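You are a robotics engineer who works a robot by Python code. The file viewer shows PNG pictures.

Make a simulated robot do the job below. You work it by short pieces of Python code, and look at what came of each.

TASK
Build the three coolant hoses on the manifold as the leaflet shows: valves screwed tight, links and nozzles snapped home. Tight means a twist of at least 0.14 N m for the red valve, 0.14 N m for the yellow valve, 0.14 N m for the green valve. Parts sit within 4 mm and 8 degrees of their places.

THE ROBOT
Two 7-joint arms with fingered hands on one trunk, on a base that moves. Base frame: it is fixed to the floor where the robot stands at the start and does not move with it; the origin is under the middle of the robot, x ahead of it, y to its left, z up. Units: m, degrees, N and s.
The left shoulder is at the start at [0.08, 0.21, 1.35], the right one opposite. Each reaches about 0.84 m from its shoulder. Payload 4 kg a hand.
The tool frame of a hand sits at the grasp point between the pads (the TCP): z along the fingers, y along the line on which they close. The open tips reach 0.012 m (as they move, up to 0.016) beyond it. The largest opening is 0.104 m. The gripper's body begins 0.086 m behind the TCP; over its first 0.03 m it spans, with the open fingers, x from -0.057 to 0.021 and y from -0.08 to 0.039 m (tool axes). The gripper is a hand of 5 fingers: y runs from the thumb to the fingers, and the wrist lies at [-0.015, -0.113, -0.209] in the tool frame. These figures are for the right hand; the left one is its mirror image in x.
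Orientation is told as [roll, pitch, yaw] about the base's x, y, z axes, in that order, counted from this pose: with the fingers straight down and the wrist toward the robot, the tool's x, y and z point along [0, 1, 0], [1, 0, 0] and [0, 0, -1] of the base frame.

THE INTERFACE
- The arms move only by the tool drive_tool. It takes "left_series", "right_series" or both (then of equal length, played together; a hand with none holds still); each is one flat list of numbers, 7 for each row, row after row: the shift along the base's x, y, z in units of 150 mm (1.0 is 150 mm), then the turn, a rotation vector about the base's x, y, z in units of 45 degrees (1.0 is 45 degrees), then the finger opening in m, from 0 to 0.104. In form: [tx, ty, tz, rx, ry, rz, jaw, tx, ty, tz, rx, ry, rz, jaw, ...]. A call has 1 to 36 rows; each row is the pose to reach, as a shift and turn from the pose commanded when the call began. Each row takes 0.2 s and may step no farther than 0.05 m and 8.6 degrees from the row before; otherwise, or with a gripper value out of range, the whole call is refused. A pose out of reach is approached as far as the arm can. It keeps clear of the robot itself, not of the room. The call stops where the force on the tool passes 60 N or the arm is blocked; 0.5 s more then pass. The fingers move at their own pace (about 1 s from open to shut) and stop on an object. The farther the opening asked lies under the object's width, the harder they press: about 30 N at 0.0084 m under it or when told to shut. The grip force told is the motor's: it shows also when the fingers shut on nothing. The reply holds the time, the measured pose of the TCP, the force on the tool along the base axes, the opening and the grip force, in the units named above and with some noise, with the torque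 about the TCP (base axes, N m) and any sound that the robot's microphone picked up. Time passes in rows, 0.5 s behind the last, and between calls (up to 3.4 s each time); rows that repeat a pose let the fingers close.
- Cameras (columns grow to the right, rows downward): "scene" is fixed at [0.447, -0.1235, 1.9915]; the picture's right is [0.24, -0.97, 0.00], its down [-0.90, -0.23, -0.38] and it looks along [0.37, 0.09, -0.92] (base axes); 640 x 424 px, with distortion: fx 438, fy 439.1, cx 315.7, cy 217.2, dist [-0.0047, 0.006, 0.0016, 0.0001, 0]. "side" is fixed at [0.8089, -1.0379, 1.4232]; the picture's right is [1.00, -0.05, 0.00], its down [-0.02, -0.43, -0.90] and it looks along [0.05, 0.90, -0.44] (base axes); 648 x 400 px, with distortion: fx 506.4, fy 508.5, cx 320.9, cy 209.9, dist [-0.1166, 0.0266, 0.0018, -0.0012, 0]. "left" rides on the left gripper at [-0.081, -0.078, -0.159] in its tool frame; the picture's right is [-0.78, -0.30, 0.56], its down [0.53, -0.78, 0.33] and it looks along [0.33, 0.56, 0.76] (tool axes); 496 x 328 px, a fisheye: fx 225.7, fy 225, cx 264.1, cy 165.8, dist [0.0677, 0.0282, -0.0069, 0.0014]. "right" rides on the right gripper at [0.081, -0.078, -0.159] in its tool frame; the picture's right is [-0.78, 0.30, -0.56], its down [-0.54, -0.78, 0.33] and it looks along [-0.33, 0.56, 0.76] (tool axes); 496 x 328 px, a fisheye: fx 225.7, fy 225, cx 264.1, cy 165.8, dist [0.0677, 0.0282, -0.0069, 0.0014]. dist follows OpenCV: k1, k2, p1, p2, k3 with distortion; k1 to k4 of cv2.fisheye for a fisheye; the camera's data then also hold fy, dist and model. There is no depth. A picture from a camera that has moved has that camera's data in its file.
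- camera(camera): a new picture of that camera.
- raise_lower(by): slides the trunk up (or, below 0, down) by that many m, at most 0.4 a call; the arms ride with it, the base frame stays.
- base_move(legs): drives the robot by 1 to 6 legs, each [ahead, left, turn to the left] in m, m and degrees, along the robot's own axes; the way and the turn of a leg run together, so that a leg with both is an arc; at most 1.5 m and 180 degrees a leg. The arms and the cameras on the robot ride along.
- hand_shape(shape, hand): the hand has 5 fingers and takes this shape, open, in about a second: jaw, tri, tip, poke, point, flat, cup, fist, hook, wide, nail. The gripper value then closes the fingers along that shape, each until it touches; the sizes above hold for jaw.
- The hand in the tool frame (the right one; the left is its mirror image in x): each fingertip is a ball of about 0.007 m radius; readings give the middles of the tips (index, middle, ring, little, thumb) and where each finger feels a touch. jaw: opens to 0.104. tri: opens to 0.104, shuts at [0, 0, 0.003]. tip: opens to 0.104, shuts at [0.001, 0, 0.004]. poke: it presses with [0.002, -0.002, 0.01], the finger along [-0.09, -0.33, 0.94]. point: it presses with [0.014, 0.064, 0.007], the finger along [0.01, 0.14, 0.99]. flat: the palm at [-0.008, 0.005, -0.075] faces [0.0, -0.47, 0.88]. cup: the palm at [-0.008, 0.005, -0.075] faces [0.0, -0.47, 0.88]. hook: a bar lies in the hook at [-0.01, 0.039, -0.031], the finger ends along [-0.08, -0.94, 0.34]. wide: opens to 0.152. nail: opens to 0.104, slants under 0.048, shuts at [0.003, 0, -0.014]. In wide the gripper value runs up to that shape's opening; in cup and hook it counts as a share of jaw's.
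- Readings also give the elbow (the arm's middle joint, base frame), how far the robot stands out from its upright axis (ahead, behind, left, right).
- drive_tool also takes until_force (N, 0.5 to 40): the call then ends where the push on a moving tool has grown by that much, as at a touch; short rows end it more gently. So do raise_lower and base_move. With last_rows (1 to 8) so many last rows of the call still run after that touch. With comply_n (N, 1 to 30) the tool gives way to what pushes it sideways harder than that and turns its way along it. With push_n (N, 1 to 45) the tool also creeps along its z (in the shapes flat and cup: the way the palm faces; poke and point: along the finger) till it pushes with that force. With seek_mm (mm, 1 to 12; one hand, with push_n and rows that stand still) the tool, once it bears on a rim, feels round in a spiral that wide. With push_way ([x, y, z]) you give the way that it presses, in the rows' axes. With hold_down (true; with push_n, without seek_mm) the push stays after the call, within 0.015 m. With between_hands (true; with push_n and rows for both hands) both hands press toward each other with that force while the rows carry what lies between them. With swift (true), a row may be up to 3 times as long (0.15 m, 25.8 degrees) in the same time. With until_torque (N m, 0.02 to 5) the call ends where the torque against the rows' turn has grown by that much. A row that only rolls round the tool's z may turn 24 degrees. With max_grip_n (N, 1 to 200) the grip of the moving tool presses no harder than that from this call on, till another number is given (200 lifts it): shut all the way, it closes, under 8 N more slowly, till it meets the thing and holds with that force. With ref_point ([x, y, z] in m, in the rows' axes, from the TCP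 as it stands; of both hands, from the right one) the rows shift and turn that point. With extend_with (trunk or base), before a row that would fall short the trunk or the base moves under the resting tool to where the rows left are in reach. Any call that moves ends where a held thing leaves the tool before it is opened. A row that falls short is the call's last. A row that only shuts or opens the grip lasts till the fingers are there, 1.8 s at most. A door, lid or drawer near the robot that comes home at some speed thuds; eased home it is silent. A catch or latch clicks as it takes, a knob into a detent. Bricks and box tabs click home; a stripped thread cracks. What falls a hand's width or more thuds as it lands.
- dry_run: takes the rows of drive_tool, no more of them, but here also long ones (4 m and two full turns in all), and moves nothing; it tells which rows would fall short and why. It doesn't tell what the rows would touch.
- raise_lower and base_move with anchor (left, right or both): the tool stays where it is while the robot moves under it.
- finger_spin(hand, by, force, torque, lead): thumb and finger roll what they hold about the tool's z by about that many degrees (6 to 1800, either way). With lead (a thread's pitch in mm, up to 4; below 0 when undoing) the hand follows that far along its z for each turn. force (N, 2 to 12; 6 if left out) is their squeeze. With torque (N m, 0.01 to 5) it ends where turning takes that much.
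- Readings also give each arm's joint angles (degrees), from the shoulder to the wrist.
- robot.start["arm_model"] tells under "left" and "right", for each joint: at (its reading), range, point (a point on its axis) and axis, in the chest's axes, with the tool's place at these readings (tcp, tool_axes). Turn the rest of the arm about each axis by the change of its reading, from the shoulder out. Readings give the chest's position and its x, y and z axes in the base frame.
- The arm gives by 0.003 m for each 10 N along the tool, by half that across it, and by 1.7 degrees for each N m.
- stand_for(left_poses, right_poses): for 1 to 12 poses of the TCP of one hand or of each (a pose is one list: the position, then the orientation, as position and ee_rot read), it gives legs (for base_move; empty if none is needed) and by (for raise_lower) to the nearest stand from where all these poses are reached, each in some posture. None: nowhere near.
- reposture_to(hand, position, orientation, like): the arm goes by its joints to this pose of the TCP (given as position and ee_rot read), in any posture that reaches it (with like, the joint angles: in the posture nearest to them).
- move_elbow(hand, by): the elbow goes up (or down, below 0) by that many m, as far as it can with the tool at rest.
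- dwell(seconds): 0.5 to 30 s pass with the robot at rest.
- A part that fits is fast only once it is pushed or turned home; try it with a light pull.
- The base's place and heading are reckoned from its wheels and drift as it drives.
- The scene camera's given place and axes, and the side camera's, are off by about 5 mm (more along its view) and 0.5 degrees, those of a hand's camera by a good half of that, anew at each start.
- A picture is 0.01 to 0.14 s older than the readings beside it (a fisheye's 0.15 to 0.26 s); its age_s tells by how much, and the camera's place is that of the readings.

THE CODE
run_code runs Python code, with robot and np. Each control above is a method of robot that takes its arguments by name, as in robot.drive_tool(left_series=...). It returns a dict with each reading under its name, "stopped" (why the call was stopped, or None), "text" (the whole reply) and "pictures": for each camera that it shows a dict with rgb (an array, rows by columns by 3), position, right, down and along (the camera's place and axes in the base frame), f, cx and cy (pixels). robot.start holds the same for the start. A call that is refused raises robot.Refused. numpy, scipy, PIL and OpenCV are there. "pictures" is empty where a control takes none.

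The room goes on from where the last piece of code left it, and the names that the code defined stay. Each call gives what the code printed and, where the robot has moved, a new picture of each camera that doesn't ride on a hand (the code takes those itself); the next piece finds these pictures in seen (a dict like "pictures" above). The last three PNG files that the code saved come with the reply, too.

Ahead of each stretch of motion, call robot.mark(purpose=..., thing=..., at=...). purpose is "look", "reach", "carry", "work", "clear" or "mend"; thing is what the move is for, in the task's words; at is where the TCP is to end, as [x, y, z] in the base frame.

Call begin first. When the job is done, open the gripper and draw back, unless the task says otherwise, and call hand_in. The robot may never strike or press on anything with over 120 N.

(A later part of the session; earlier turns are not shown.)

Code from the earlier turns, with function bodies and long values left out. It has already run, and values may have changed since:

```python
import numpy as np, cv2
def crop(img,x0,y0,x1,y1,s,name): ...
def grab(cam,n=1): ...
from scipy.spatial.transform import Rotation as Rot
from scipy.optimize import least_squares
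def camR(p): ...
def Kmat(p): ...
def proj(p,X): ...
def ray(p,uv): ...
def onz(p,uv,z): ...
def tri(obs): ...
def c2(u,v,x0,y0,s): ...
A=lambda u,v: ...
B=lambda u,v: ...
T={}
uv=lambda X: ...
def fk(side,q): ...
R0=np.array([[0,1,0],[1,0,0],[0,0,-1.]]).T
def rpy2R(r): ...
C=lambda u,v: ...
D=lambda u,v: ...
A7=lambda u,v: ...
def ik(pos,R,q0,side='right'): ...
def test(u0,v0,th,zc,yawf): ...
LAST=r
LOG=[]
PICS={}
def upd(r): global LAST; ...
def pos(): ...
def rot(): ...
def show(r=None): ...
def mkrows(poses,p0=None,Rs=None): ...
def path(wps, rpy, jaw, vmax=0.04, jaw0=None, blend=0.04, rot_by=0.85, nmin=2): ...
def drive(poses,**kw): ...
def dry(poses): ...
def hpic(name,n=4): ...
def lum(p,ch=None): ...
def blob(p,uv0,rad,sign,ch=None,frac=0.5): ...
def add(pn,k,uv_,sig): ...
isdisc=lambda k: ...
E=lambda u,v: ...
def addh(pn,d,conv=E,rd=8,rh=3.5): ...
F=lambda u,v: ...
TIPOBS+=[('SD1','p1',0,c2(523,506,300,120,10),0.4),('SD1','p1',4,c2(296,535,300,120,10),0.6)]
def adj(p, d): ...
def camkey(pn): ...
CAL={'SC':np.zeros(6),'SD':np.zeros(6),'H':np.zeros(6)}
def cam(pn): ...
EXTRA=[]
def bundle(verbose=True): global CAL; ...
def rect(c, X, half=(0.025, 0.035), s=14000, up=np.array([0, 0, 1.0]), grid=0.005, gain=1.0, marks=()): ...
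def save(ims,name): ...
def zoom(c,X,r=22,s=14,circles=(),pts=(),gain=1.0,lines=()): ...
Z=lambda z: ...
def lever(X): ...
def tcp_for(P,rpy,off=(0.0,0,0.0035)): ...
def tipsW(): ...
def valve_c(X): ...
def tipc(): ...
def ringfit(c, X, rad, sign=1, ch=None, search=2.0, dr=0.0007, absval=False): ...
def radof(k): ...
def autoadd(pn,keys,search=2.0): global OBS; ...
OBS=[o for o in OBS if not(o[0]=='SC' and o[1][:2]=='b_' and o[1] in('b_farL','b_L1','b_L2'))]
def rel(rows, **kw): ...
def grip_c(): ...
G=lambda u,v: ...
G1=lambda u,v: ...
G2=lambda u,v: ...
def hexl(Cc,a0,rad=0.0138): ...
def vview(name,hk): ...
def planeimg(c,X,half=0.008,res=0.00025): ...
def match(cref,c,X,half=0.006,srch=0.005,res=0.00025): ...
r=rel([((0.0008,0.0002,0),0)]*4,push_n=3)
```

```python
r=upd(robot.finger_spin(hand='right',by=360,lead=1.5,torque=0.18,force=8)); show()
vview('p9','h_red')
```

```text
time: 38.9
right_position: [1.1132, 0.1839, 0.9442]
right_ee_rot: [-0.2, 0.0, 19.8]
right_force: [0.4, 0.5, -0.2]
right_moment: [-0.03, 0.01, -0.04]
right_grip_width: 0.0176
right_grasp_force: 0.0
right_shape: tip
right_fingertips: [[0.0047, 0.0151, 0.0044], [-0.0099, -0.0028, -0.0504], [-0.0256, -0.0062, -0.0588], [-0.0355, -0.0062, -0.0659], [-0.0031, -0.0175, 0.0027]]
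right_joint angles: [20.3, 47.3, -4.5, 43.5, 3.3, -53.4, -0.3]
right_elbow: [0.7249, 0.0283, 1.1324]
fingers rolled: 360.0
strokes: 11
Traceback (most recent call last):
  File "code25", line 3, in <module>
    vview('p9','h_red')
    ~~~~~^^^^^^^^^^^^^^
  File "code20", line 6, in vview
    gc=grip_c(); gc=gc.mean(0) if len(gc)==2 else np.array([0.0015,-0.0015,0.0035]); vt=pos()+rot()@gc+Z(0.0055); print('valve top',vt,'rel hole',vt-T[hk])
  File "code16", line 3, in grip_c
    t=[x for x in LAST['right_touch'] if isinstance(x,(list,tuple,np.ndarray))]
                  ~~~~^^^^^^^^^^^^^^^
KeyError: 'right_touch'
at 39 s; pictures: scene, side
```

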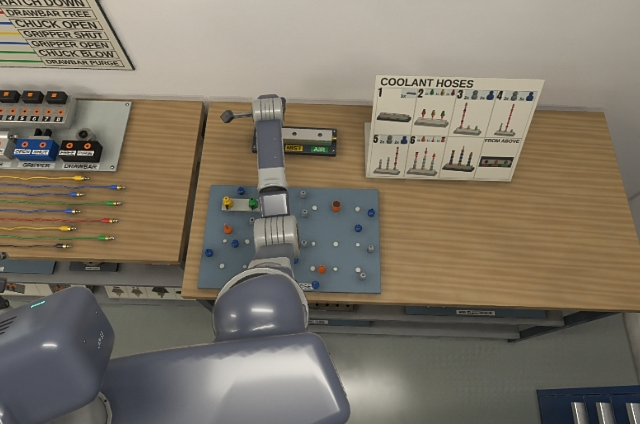

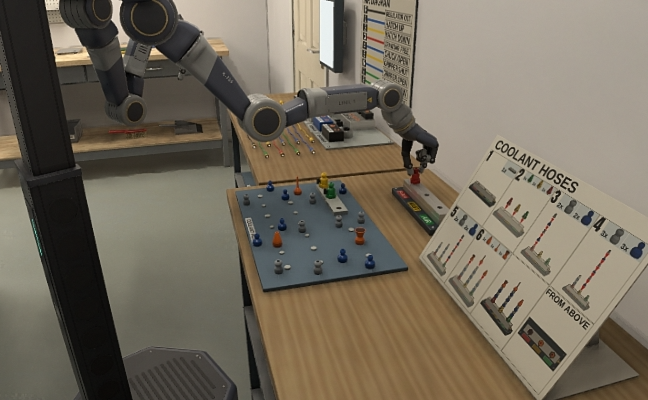

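```python
def grip_c():
    t=[x for x in LAST.get('right_touch',[]) or [] if isinstance(x,(list,tuple,np.ndarray))]
    return np.array(t)
p=hpic('p9',8); PICS['SDp9']=(grab('side',8),PICS['p9'][1])
MF=['mFL','mNL','sFL','sNL','lab1','lab2','lab3','lab4','h_grn']
def addmatch(pn,ref,keys,sig=0.25,minq=0.93):
    global OBS
    OBS=[o for o in OBS if not(o[0]==pn and o[1] in keys)]
    for k in keys:
        o=[o for o in REFOBS if o[0]==ref and o[1]==k]
        if not o: continue
        X=onz(cam(ref),o[0][2],T[k][2])[0]
        d,s=match(cam(ref),cam(pn),X)
        if s>minq: add(pn,k,proj(cam(pn),X+d)[0],sig)
REFOBS=[o for o in OBS if o[0]=='p4']
for n in ('p7','p9'): addmatch(n,'p4',MF)
LOOSE={'p4':8,'p0':6,'p1':3}
import inspect
def bundle(verbose=True):
    global CAL,PCAL
    names=sorted({o[1] for o in OBS}); ix={k:i for i,k in enumerate(names)}
    pns=sorted({o[0] for o in OBS}|{o[0] for o in TIPOBS}); hp=[p for p in pns if camkey(p)=='H']
    x0=np.r_[CAL['SC'],CAL['SD'],CAL['H'],np.zeros(6*len(hp)),np.concatenate([T[k] for k in names])]
    grp={pn:[o for o in OBS if o[0]==pn] for pn in pns}
    def cams(x,own=True):
        cl={'SC':x[:6],'SD':x[6:12],'H':x[12:18]}
        return {pn:adj(PICS[pn][0],cl[camkey(pn)]+(x[18+6*hp.index(pn):24+6*hp.index(pn)] if pn in hp and own else 0)) for pn in pns}
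    psig=np.concatenate([np.array([.0003]*3+[np.radians(0.06)]*3)*LOOSE.get(p,1) for p in hp])
    def f(x):
        cs=cams(x); X=x[18+6*len(hp):].reshape(-1,3); out=[]
        for pn in pns:
            g=grp[pn]
            if g: out.append(((proj(cs[pn],X[[ix[o[1]] for o in g]])-[o[2] for o in g])/np.array([o[3] for o in g])[:,None]).ravel())
        for pn,st,i,uv_,sg in TIPOBS:
            s=PICS[st][1]; W=s['pos']+rpy2R(s['rot'])@(s['tips'][i] if np.isscalar(i) else i)
            cc=adj(PICS[pn][0],x[12:18]) if camkey(pn)=='H' else cs[pn]
            out.append((proj(cc,W)[0]-uv_)/sg)
        fx=np.array([.012]*3+[np.radians(0.9)]*3); out+= [x[:6]/fx,x[6:12]/fx,x[12:18]/np.array([.002]*3+[np.radians(0.25)]*3)]
        out.append(x[18:18+6*len(hp)]/psig)
        for pref in (lambda k:isdisc(k),lambda k:k[:2]=='h_' or k in('mFL','mNL'),lambda k:k in('vr','vg','vy'),lambda k:k[0]=='g' and k[1].isdigit(),lambda k:k[:2]=='b_',lambda k:k[:4]=='tray',lambda k:k[:3]=='lab'):
            z=np.array([X[ix[k],2] for k in names if pref(k)])
            if len(z): out.append((z-z.mean())/0.0002)
        for fn in EXTRA: out.append(np.atleast_1d(fn(lambda k:X[ix[k]])))
        return np.concatenate(out)
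    r=least_squares(f,x0,loss='soft_l1',f_scale=1.5,x_scale=1e-3)
    x=r.x; CAL={'SC':x[:6],'SD':x[6:12],'H':x[12:18]}; X=x[18+6*len(hp):].reshape(-1,3)
    PCAL={p:x[18+6*i:24+6*i] for i,p in enumerate(hp)}
    cov=np.linalg.inv(r.jac.T@r.jac); sd_=np.sqrt(np.diag(cov))[18+6*len(hp):].reshape(-1,3)
    for k in names: T[k]=X[ix[k]].copy()
    cs=cams(x)
    print('rms',np.sqrt(np.mean(r.fun**2)))
    for k,v in list(CAL.items())+list(PCAL.items()): print(k,np.round(v[:3]*1000,1),np.round(np.degrees(v[3:]),2))
    for o in OBS:
        e=proj(cs[o[0]],T[o[1]])[0]-o[2]
        if np.linalg.norm(e)>3*o[3]: print('res',o[0],o[1],e)
    if verbose:
        for k in names:
            if (not isdisc(k) and k[:3] not in('lab','tra')) or k=='d1': print(k,T[k],np.round(sd_[ix[k]]*1000,1))
PCAL={}
def cam(pn,own=True): return adj(PICS[pn][0],CAL[camkey(pn)]+(PCAL.get(pn,0) if own else 0))
TIPOBS=[(a,b,c_,d_,e_*2) for a,b,c_,d_,e_ in TIPOBS]
bundle()
def vshow(name,hk,h,a0=12.25):
    vt=T[hk]+Z(h); cs=valve_c(vt)[:3]; ln=[hexl(vt+Z(-0.038),a0),hexl(vt+Z(-0.032),a0)]
    return [zoom(cam(name),vt+Z(-0.02),r=35,s=10,circles=cs,lines=ln,gain=1.4),zoom(cam('SD'+name),vt+Z(-0.02),r=16,s=22,circles=cs,lines=ln,gain=1.4)]
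save(vshow('p7','h_red',0.0435),'a.png'); save(vshow('p9','h_red',0.0435),'b.png')
```

```text
rms 0.46732071975104367
SC [ 3.9  0.1 -1.5] [ 0.23 -0.03 -0.26]
SD [ 3.3 -3.3  7.1] [-0.07 -0.5  -0.38]
H [ 1.4  0.9 -2.2] [ 0.02 -0.1  -0.15]
p0 [ 0.9  1.3 -0.8] [ 0.09  0.03 -0.03]
p1 [-0.1 -0.2  0. ] [-0.08  0.05 -0.  ]
p2 [-0.2 -0.1 -0.1] [ 0.01 -0.04  0.01]
p4 [ 1.2 -1.1 -1.4] [0.03 0.33 0.06]
p7 [-0.4 -0.1 -0. ] [ 0.01 -0.06  0.02]
p9 [0.8 0.2 0.1] [-0.02  0.08 -0.03]
b_L1 [0.7283 0.2387 0.8968] [1.3 1.2 1.4]
b_L2 [0.7706 0.1796 0.8969] [1.2 1.1 1.4]
b_R1 [ 0.8948 -0.1333  0.8968] [1.9 2.  1.4]
b_R2 [ 0.9486 -0.1585  0.8968] [1.8 1.9 1.4]
b_farL [0.9249 0.2126 0.8969] [1.2 1.  1.4]
b_front [ 0.7137 -0.0593  0.8969] [1.8 1.9 1.4]
b_mid [0.7661 0.0107 0.8969] [1.9 1.9 1.4]
cone [ 0.7592 -0.0643  0.9038] [1.5 1.6 1.9]
d1 [0.7036 0.1938 0.8744] [1.2 1.1 1.3]
flare [ 0.9399 -0.0602  0.9034] [1.2 1.3 1.5]
g1 [0.6717 0.1492 0.8973] [1.3 1.2 1.4]
g2 [0.8415 0.1508 0.8973] [1.1 1.  1.4]
g3 [ 0.8131 -0.0024  0.8973] [1.4 1.5 1.4]
g4 [0.8995 0.019  0.8973] [1.1 1.1 1.4]
g5 [0.9542 0.0379 0.8973] [1.2 1.1 1.4]
g6 [ 0.7647 -0.172   0.8973] [1.5 1.7 1.4]
g7 [ 0.843  -0.1775  0.8973] [1.5 1.7 1.4]
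h_grn [1.1415 0.0373 0.907 ] [1.2 1.2 1.3]
h_red [1.1124 0.184  0.907 ] [1.2 1.  1.3]
h_yel [1.1269 0.1103 0.907 ] [1.2 1.  1.3]
mFL [1.1243 0.2218 0.9069] [1.2 1.  1.3]
mNL [1.0884 0.2149 0.9069] [1.2 1.  1.3]
needle [0.8032 0.2104 0.9211] [1.1 1.1 1.6]
sFL [1.1379 0.2319 0.8796] [1.4 1.  1.7]
sNL [1.0709 0.2186 0.8798] [1.3 1.  1.5]
vg [0.8898 0.1635 0.9205] [1.1 1.  1.4]
vr [0.9049 0.0955 0.9205] [1.1 1.  1.4]
vy [0.8746 0.2319 0.9204] [1.2 1.  1.4]
at 39 s; pictures: a.png, b.png
```

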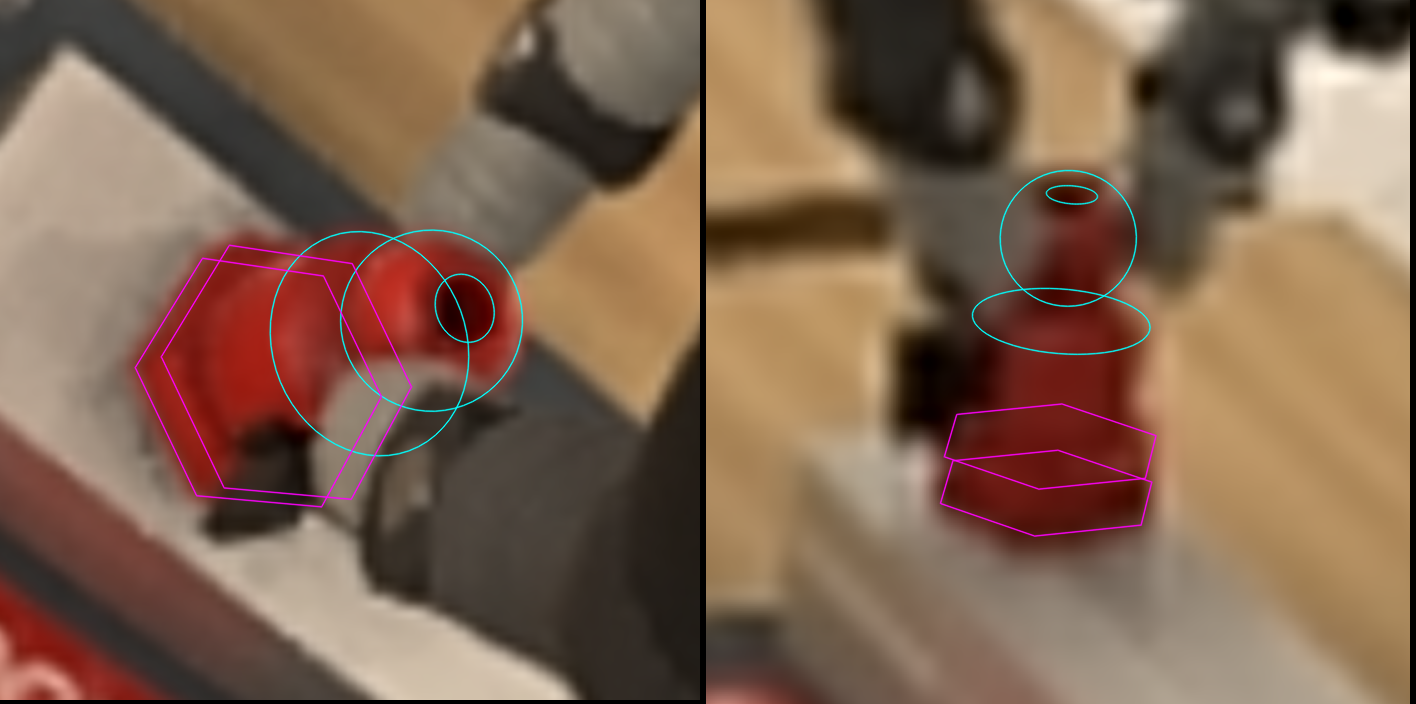

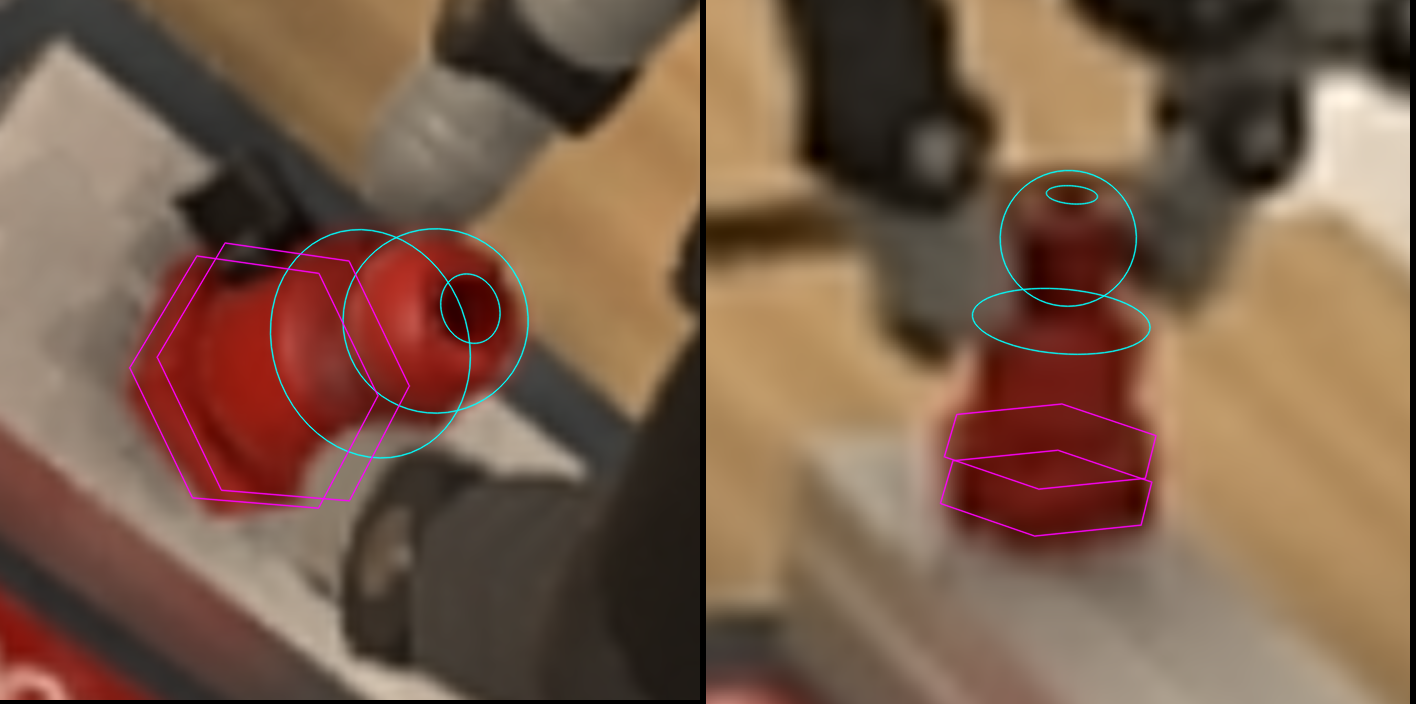

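```python
r=rel([(Z(0.0028),0.0176)]); print(pos())
r=upd(robot.finger_spin(hand='right',by=180,lead=1.0,torque=0.18,force=12)); show()
def both(name):
    hpic(name,6); PICS['SD'+name]=(grab('side',6),PICS[name][1])
def localize(pn,ref,keys,minq=0.93,verbose=True,half=0.006,srch=0.005):
    # correct a hand picture's pose on known features (template from ref)
    PCAL[pn]=np.zeros(6); c=cam(pn); Xs=[];U=[]
    for k in keys:
        d,s=match(cam(ref),c,T[k],half,srch)
        if s>minq: Xs.append(T[k]); U.append(proj(c,T[k]+d)[0])
    if len(Xs)<3: print('localize: few',len(Xs)); return
    sg=np.array([.001]*3+[np.radians(0.12)]*3)
    f=lambda x:np.r_[((proj(adj(PICS[pn][0],CAL['H']+x),Xs)-U)/0.2).ravel(),x/sg]
    rr=least_squares(f,np.zeros(6),x_scale=1e-3,loss='soft_l1'); PCAL[pn]=rr.x
    if verbose: print('loc',pn,len(Xs),np.round(rr.x[:3]*1000,1),np.round(np.degrees(rr.x[3:]),2),'rms px',round(0.2*np.sqrt(np.mean(rr.fun[:-6]**2)),2))
def vheight(pn,hk,h0):
    c=cam(pn); u,s=ringfit(c,T[hk]+Z(h0),0.003,1,ch=None,search=4); v=ray(c,u)[0]; o=c['position']-T[hk]
    t=-(o[:2]@v[:2])/(v[:2]@v[:2]); X=o+t*v; return X,s
both('p10'); localize('p10','p7',MF)
for n in ('p7','p9','p10'): print(n,vheight(n,'h_red',0.043))
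save(vshow('p10','h_red',0.042),'a.png')
```

```text
[1.1147 0.1834 0.9461]
time: 50.6
right_position: [1.1147, 0.1831, 0.9459]
right_ee_rot: [-0.2, 0.0, 19.8]
right_force: [0.4, -0.2, -0.2]
right_mean force: [0.58, -0.67, -0.1]
right_moment: [0.01, 0.01, -0.02]
right_grip_width: 0.0189
right_grasp_force: 0.1
right_shape: tip
right_fingertips: [[0.0017, 0.0166, 0.0037], [-0.0083, -0.0021, -0.0499], [-0.0243, -0.006, -0.0589], [-0.0368, -0.0071, -0.0649], [-0.0021, -0.0177, 0.0033]]
right_joint angles: [20.3, 47.3, -4.5, 43.8, 3.3, -53.9, -0.3]
right_elbow: [0.7249, 0.0283, 1.1324]
fingers rolled: 179.0
strokes: 4
loc p10 7 [0.7 0.  0.4] [-0.    0.04  0.03] rms px 0.08
p7 (array([-0.0001, -0.0003,  0.0439]), np.float64(4.065677423572864))
p9 (array([-0.    , -0.0001,  0.0433]), np.float64(3.5340115263352114))
p10 (array([-0.0001, -0.0002,  0.0422]), np.float64(4.1388909796937545))
at 51 s; pictures: scene, side, a.png
```

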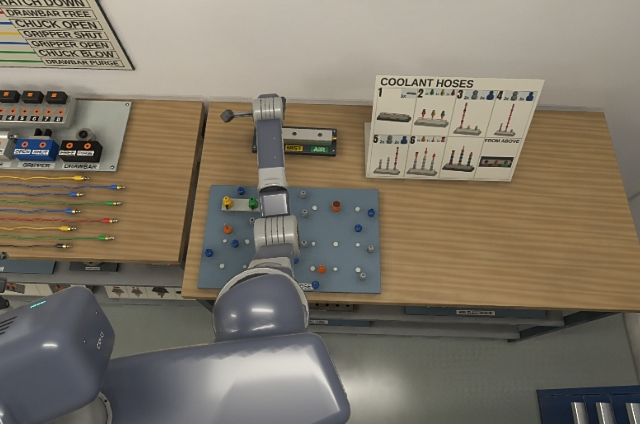

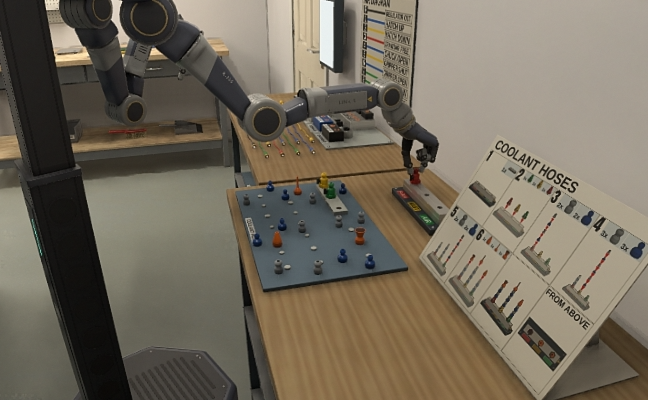

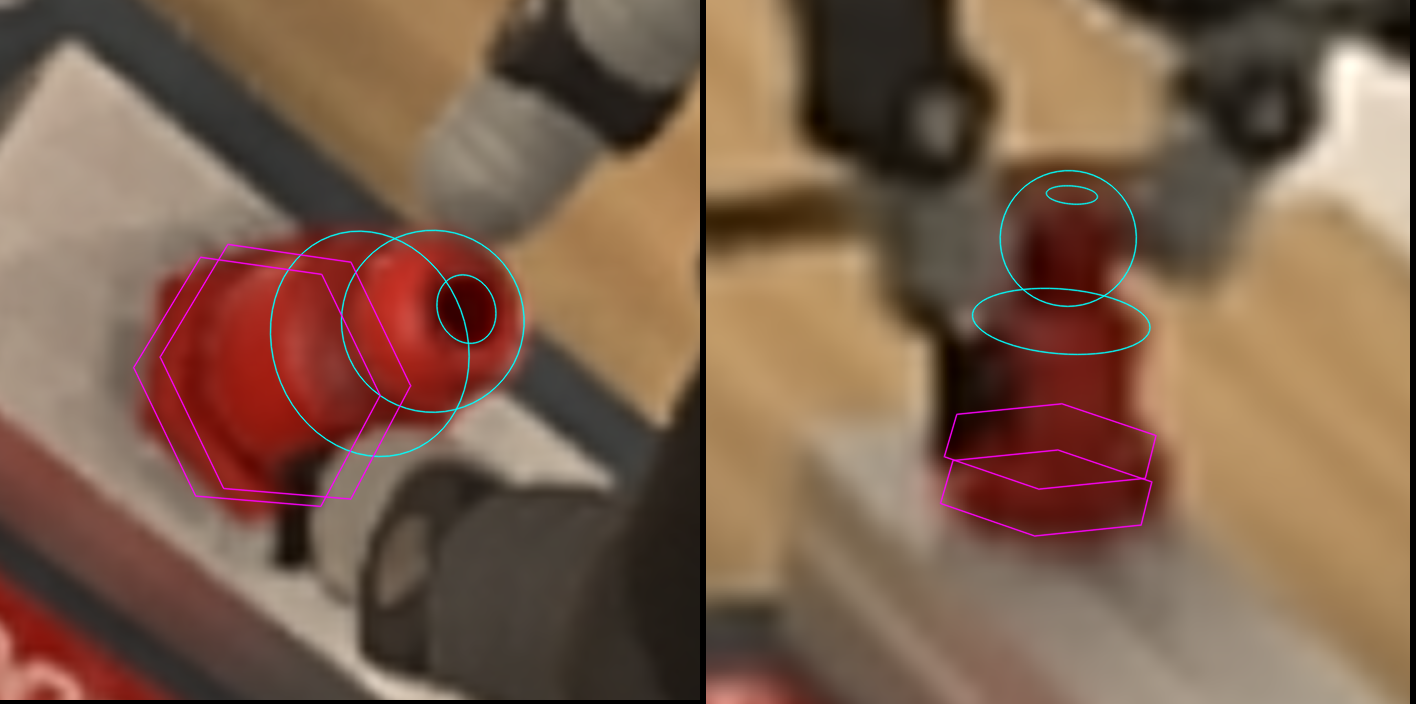

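```python
r=upd(robot.finger_spin(hand='right',by=900,lead=2.1,torque=0.18,force=12)); show()
both('p11'); localize('p11','p7',MF)
X,s=vheight('p11','h_red',0.039); print(X,s)
save(vshow('p11','h_red',X[2]),'a.png')
```

```text
time: 114.9
right_position: [1.102, 0.1754, 0.9362]
right_ee_rot: [-0.9, 1.3, -20.7]
right_force: [-0.3, 1.0, -0.3]
right_mean force: [0.48, -0.56, 0.7]
right_moment: [0.02, 0.0, 0.03]
right_grip_width: 0.0396
right_grasp_force: 0.1
right_shape: tip
right_fingertips: [[-0.0008, 0.0272, 0.004], [-0.0093, -0.0038, -0.0473], [-0.0243, -0.007, -0.0563], [-0.036, -0.0092, -0.0622], [0.0004, -0.0277, 0.003]]
right_joint angles: [11.2, 51.0, -2.3, 36.0, -27.2, -64.7, 54.7]
right_elbow: [0.7275, 0.065, 1.1455]
fingers rolled: 778.0
strokes: 17
loc p11 3 [ 1.  -1.8  0.6] [0.09 0.02 0.01] rms px 0.13
[-0.0001 -0.0001  0.0391] 3.327963040208223
at 115 s; pictures: scene, side, a.png
```

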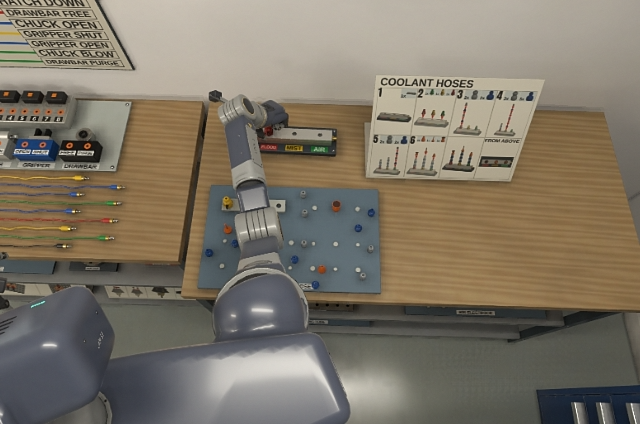

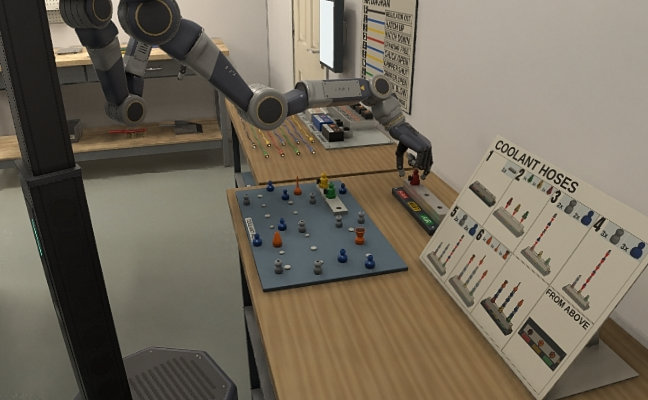

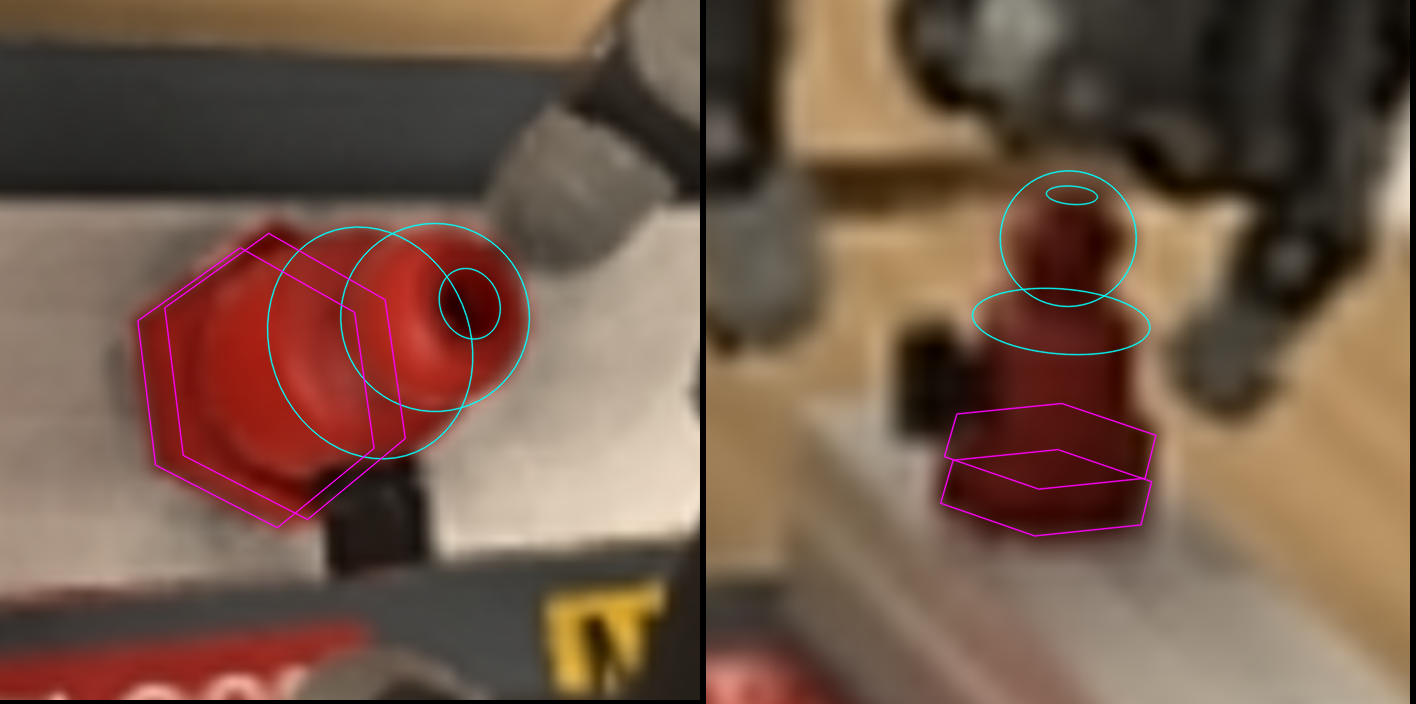

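```python
print(r['text']); print({k:v for k,v in r.items() if k not in('text','pictures') and not k.startswith('left')})
crop(PICS['p11'][0]['rgb'],0,0,496,328,3,'a.png')
```

```text
time: 114.9
left_position: [0.5053, 0.5359, 1.1295]
left_ee_rot: [0.0, 0.1, 36.7]
left_force: [0.4, 0.0, -0.1]
left_mean force: [-0.21, 0.14, -0.08]
left_moment: [-0.03, 0.03, 0.01]
left_grip_width: 0.1036
left_grasp_force: 0.0
left_shape: jaw
left_fingertips: [[-0.0064, 0.0571, 0.0028], [0.0109, 0.0586, 0.0039], [0.0276, 0.0602, -0.0006], [0.043, 0.0573, -0.0187], [-0.0005, -0.0596, 0.0023]]
left_joint angles: [30.4, 22.4, -14.7, 131.2, 16.1, -115.5, -3.0]
left_elbow: [0.3113, 0.4011, 1.0622]
right_position: [1.102, 0.1754, 0.9362]
right_ee_rot: [-0.9, 1.3, -20.7]
right_force: [-0.3, 1.0, -0.3]
right_mean force: [0.48, -0.56, 0.7]
right_moment: [0.02, 0.0, 0.03]
right_grip_width: 0.0396
right_grasp_force: 0.1
right_shape: tip
right_fingertips: [[-0.0008, 0.0272, 0.004], [-0.0093, -0.0038, -0.0473], [-0.0243, -0.007, -0.0563], [-0.036, -0.0092, -0.0622], [0.0004, -0.0277, 0.003]]
right_joint angles: [11.2, 51.0, -2.3, 36.0, -27.2, -64.7, 54.7]
right_elbow: [0.7275, 0.065, 1.1455]
trunk travel left (down, up): [-0.725, 0.115]
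robot x, y, heading: [0.3383, 0.0907, 36.6]
stands out: [0.706, 0.27, 0.322, 0.444]
chest position: [0.3425, 0.0941, 1.3494]
chest axes: [[0.802, 0.5973, -0.0027], [-0.5973, 0.802, 0.0001], [0.0022, 0.0015, 1.0]]
fingers rolled: 778.0
strokes: 17
{'stopped': None, 'time': 114.9, 'right_position': [1.102, 0.1754, 0.9362], 'right_ee_rot': [-0.9, 1.3, -20.7], 'right_force': [-0.3, 1.0, -0.3], 'right_mean force': [0.48, -0.56, 0.7], 'right_moment': [0.02, 0.0, 0.03], 'right_grip_width': 0.0396, 'right_grasp_force': 0.1, 'right_shape': 'tip', 'right_fingertips': [[-0.0008, 0.0272, 0.004], [-0.0093, -0.0038, -0.0473], [-0.0243, -0.007, -0.0563], [-0.036, -0.0092, -0.0622], [0.0004, -0.0277, 0.003]], 'right_joint angles': [11.2, 51.0, -2.3, 36.0, -27.2, -64.7, 54.7], 'right_elbow': [0.7275, 0.065, 1.1455], 'trunk travel left (down, up)': [-0.725, 0.115], 'robot x, y, heading': [0.3383, 0.0907, 36.6], 'stands out': [0.706, 0.27, 0.322, 0.444], 'chest position': [0.3425, 0.0941, 1.3494], 'chest axes': [[0.802, 0.5973, -0.0027], [-0.5973, 0.802, 0.0001], [0.0022, 0.0015, 1.0]], 'fingers rolled': 778.0, 'strokes': 17}
at 115 s; pictures: a.png
```

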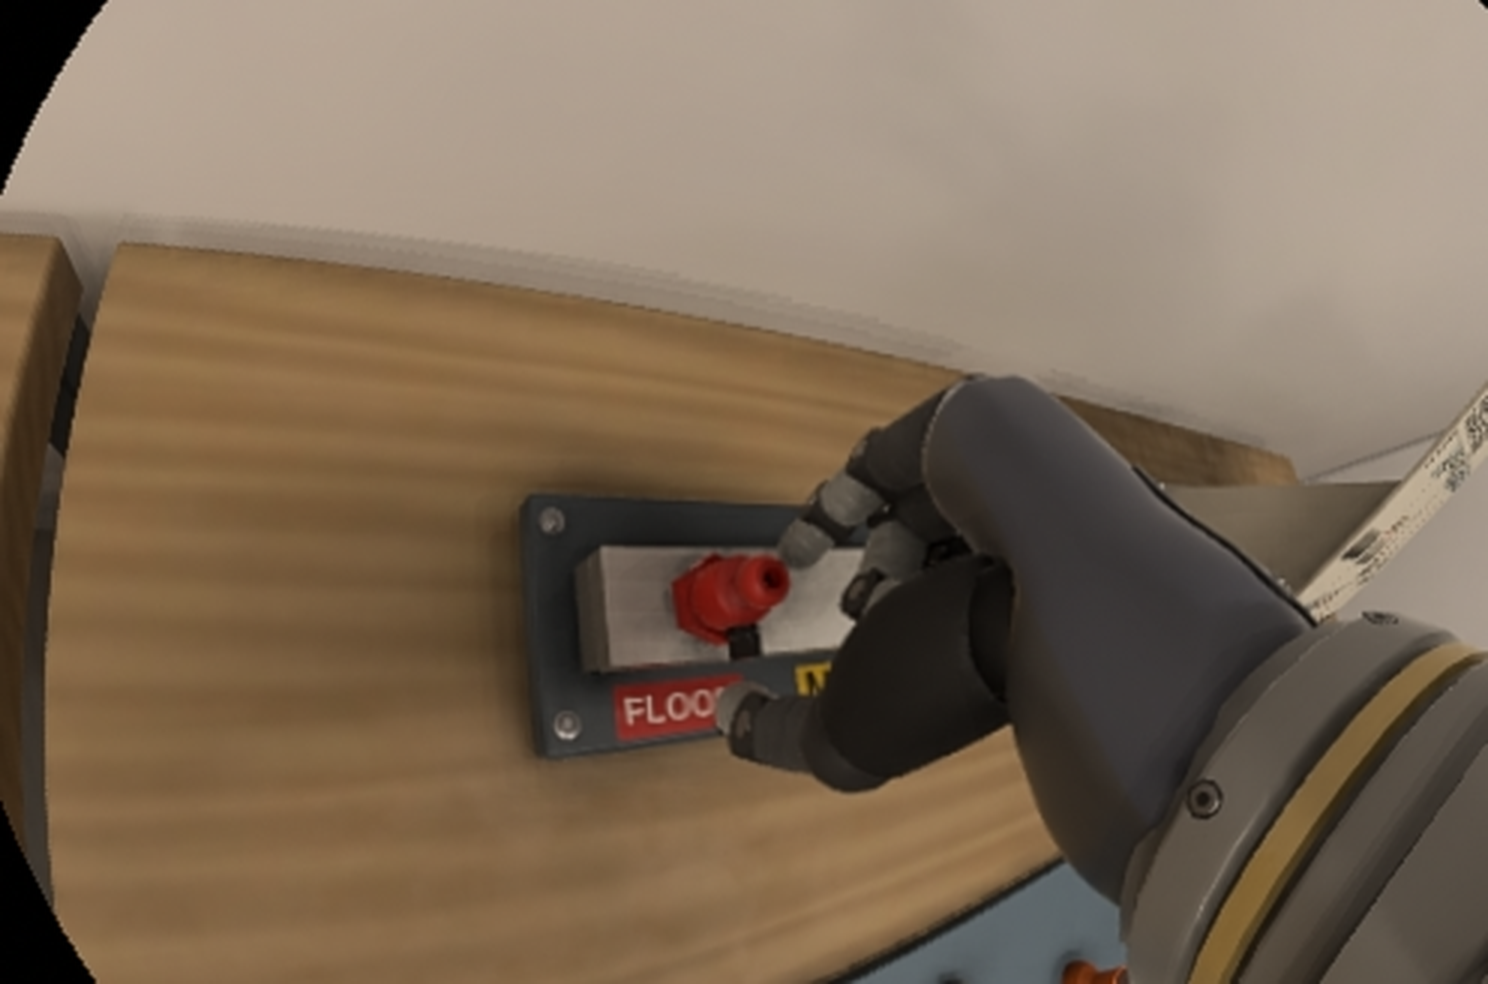

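```python
ks=[k for k in PICS if camkey(k)=='H' and k!='p0']
MP=np.mean([(PICS[k][0]['position']-PICS[k][1]['pos'])@rpy2R(PICS[k][1]['rot']) for k in ks],0)
MRs=Rot.from_matrix([ (camR(PICS[k][0])@rpy2R(PICS[k][1]['rot'])) *1 if np.linalg.det(camR(PICS[k][0]))>0 else None for k in ks]); MR=MRs.mean().as_matrix()
print(MP,MR)
def tcp_from(c):
    # c: raw camera data (or raw + picture correction)
    R=camR(c).T@MR; return np.array(c['position'])-R@MP,R
def tcp_true(pn): return tcp_from(adj(PICS[pn][0],PCAL.get(pn,np.zeros(6))))
def R2rpy(R): return Rot.from_matrix(R@R0.T).as_euler('xyz',degrees=True)
for n in ('p5','p6','p8'): localize(n,'p7',MF)
localize('p3','p2',['vg','vy','g2','b_L2','b_farL','e1','e2','e3','needle'])
for n in ('p1','p2','p3','p4','p5','p6','p7','p8','p9','p10','p11'):
    s=PICS[n][1]; a,Ra=tcp_from(PICS[n][0]); b,Rb=tcp_true(n)
    print(n,'cam-read',np.round((a-s['pos'])*1000,1),np.round(R2rpy(Ra)-s['rot'],2),'true-read',np.round((b-s['pos'])*1000,1),np.round(R2rpy(Rb)-s['rot'],2))
for n in ('p7','p8'):
    b,Rb=tcp_true(n); print(n,(T['h_red']+Z(0.0439-0.0055)-b)@Rb)
b,Rb=tcp_true('p2'); print((T['vr']+Z(-0.0055)-b)@Rb)
```

```text
[ 0.0809 -0.0784 -0.1603] [[-0.7767  0.295  -0.5566]
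 [-0.5338 -0.7774  0.3328]
 [-0.3345  0.5556  0.7612]]
loc p5 7 [0.7 0.1 0.5] [-0.02  0.05  0.11] rms px 0.14
loc p6 9 [-0.4 -0.2 -0. ] [ 0.01 -0.04  0.02] rms px 0.02
loc p8 7 [ 0.9 -1.1 -0.3] [0.01 0.08 0.04] rms px 0.05
loc p3 9 [-0.4  0.   0.4] [0.02 0.02 0.02] rms px 0.04
p1 cam-read [ 1.4  0.2 -0.7] [ 0.07 -0.13  0.06] true-read [ 1.4  0.2 -0.7] [ 0.01 -0.1   0.  ]
p2 cam-read [ 0.3 -0.1  0.3] [-0.13  0.07 -0.06] true-read [0.2 0.1 0.2] [-0.09  0.08 -0.05]
p3 cam-read [ 0.3 -0.2  0.3] [-0.15  0.04 -0.06] true-read [ 0.4  0.  -0.2] [-0.15  0.01 -0.07]
p4 cam-read [ 0.3  0.3 -0. ] [0.07 0.05 0.04] true-read [ 1.3 -0.1  2.6] [-0.15 -0.17 -0.1 ]
p5 cam-read [0.1 0.4 0.4] [ 0.03  0.06 -0.03] true-read [ 0.7 -0.2  0.5] [ 0.05  0.02 -0.14]
p6 cam-read [-0.1 -0.3  1.1] [ 0.02  0.01 -0.08] true-read [-0.3  0.2  0.9] [ 0.07  0.02 -0.08]
p7 cam-read [-0.1 -0.4  1.1] [ 0.02 -0.   -0.07] true-read [-0.4  0.1  0.9] [ 0.08  0.01 -0.06]
p8 cam-read [-0.3 -0.  -2.2] [ 0.04 -0.06  0.1 ] true-read [ 0.7  0.1 -1. ] [ 0.01 -0.12  0.05]
p9 cam-read [ 0.2  0.1 -0.3] [ 0.07 -0.    0.  ] true-read [ 0.7 -0.8  0.2] [-0.01 -0.02 -0.01]
p10 cam-read [-1.3 -0.4  0.5] [ 0.02 -0.08  0.02] true-read [-0.6 -0.9  0.7] [ 0.01 -0.11 -0.02]
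p11 cam-read [-0.3  0.7 -0.6] [-0.06  0.05  0.07] true-read [ 1.9 -0.1  0.2] [-0.05 -0.04  0.11]
p7 [ 0.0022 -0.0006  0.0035]
p8 [ 0.0023 -0.0014  0.0024]
[0.001  0.0002 0.0048]
at 115 s; pictures: none, as the robot has not moved
```

```python
NAT=np.array([0.0015,-0.001,0.0035])
def settle(ps,n=1):
    return ps+[ps[-1]]*n
def drive_from(ps,p0=None,R=None,**kw):
    return upd(robot.drive_tool(right_series=mkrows(ps,p0,R),**kw))
ball=T['h_red']+Z(0.0391-0.0055)
g=tcp_for(ball,[0,0,30],NAT)
b,Rb=tcp_true('p11'); p0=(b+pos())/2
ps=path([pos()+[0.004,0.004,0.006],g],[0,0,30],0.034,vmax=0.01,rot_by=1.0)
robot.mark(purpose="mend",thing="red valve",at=[float(x) for x in g])
r=drive_from(settle(ps),p0); show(); print(g)
both('p12'); localize('p12','p7',MF); b,Rb=tcp_true('p12'); print('ball in tool',(ball-b)@Rb,(ball-pos())@rot())
save(vshow('p12','h_red',0.0391),'a.png')
```

```text
time: 117.1
right_position: [1.1151, 0.1838, 0.9445]
right_ee_rot: [0.1, 0.2, 30.1]
right_force: [-0.8, 1.0, -1.3]
right_moment: [0.0, 0.01, -0.01]
right_grip_width: 0.0363
right_grasp_force: 0.1
right_shape: tip
right_fingertips: [[0.0015, 0.0244, 0.0041], [-0.0093, -0.0038, -0.0473], [-0.0243, -0.007, -0.0563], [-0.0363, -0.0073, -0.0614], [-0.0008, -0.0254, 0.0023]]
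right_joint angles: [21.2, 49.1, -1.2, 40.2, 11.3, -53.6, -17.3]
right_elbow: [0.7353, 0.027, 1.1377]
right joints allow a turn about the tool's z of: [70.0, -30.0]
[1.114  0.1832 0.9441]
loc p12 7 [-0.5 -0.1 -0.6] [-0.04 -0.02  0.35] rms px 0.07
ball in tool [ 0.0018 -0.0025  0.0034] [ 0.0015 -0.0022  0.0039]
at 117 s; pictures: scene, side, a.png
```

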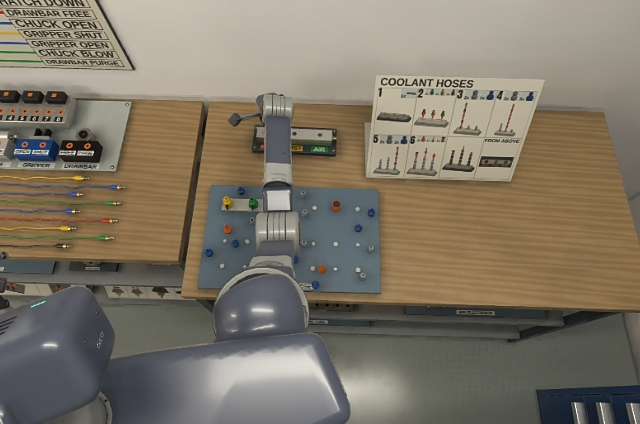

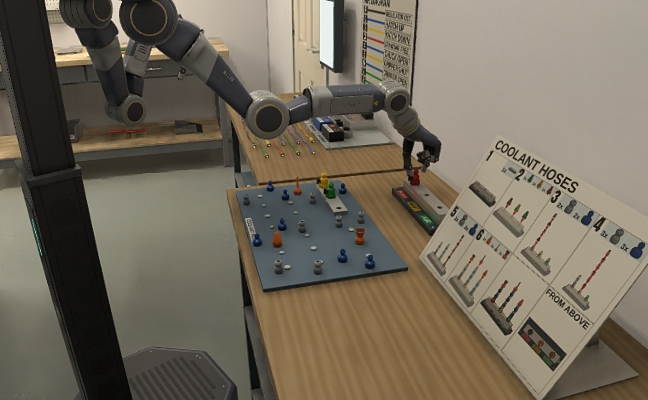

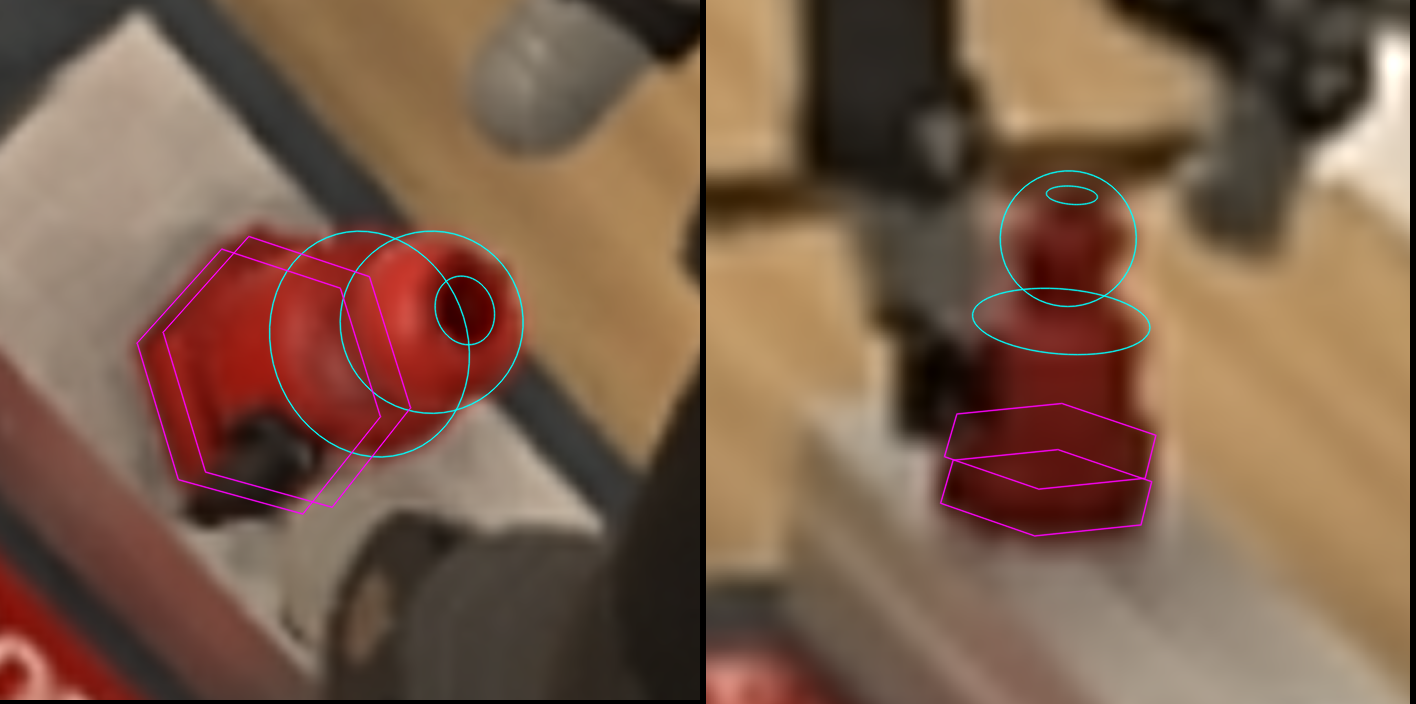

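```python
robot.mark(purpose="work",thing="red valve",at=[float(x) for x in pos()])
d=rot()@np.array([0,-0.0012,0])
r=rel([(d,0.025),(d,0.0),(d,0.0)],max_grip_n=26); show()
```

```text
time: 119.3
right_position: [1.1144, 0.1815, 0.9443]
right_ee_rot: [0.1, 0.0, 29.9]
right_force: [0.2, -1.1, -0.1]
right_mean force: [1.52, -1.23, -0.14]
right_moment: [-0.04, 0.01, 0.06]
right_grip_width: 0.0112
right_grasp_force: 11.4
right_shape: tip
right_fingertips: [[0.0005, 0.0112, 0.0038], [-0.0077, -0.0047, -0.0533], [-0.0251, -0.007, -0.0622], [-0.0361, -0.0079, -0.0671], [-0.0021, -0.012, 0.0018]]
right_touch: [[0.0018, 0.0076, 0.0026], -, -, -, [-0.0007, -0.0078, 0.0033]]
right_joint angles: [21.3, 48.9, -1.2, 40.7, 11.2, -53.8, -17.2]
right_elbow: [0.7298, 0.0303, 1.1379]
right joints allow a turn about the tool's z of: [70.0, -30.0]
at 119 s; pictures: scene, side
```

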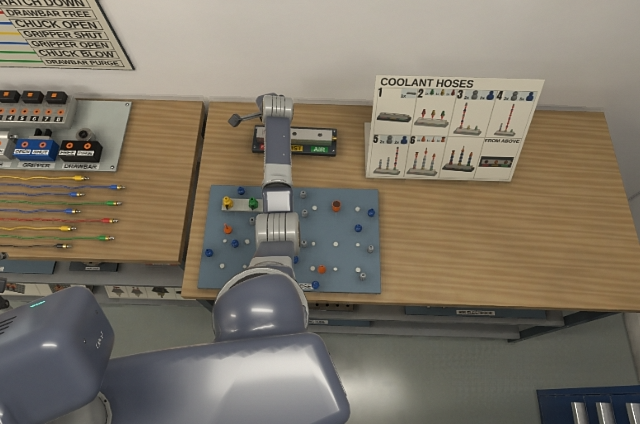

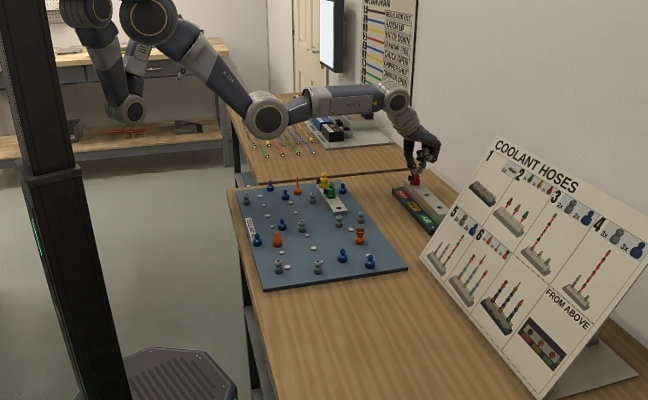

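```python
hpic('p13',4)
gc=grip_c().mean(0); rp=[float(x) for x in rot()@gc]
r=rel([((0,0,0),(0,0,-2.0*i),0.0) for i in range(1,13)],until_torque=0.17,ref_point=rp); show()
both('p14'); localize('p14','p7',MF)
save(vshow('p14','h_red',0.0391),'a.png')
```

```text
time: 122.2
right_position: [1.1125, 0.1805, 0.9445]
right_ee_rot: [-0.4, 0.0, 6.1]
right_force: [0.4, -5.9, 2.2]
right_moment: [-0.02, 0.04, 0.12]
right_grip_width: 0.0105
right_grasp_force: 25.6
right_shape: tip
right_fingertips: [[0.0015, 0.0098, 0.0029], [-0.0081, -0.0038, -0.0594], [-0.0246, -0.0044, -0.0657], [-0.0374, -0.0054, -0.0708], [-0.004, -0.0105, 0.0012]]
right_touch: [[0.0021, 0.0067, 0.0034], -, -, -, [-0.0016, -0.0076, 0.0034]]
right_joint angles: [16.1, 47.4, -1.6, 43.2, -10.5, -55.2, 19.0]
right_elbow: [0.7219, 0.0403, 1.1298]
right joints allow a turn about the tool's z of: [50.0, -60.0]
loc p14 7 [1.1 0.1 0.2] [-0.06 -0.    0.11] rms px 0.2
at 122 s; pictures: scene, side, a.png
```

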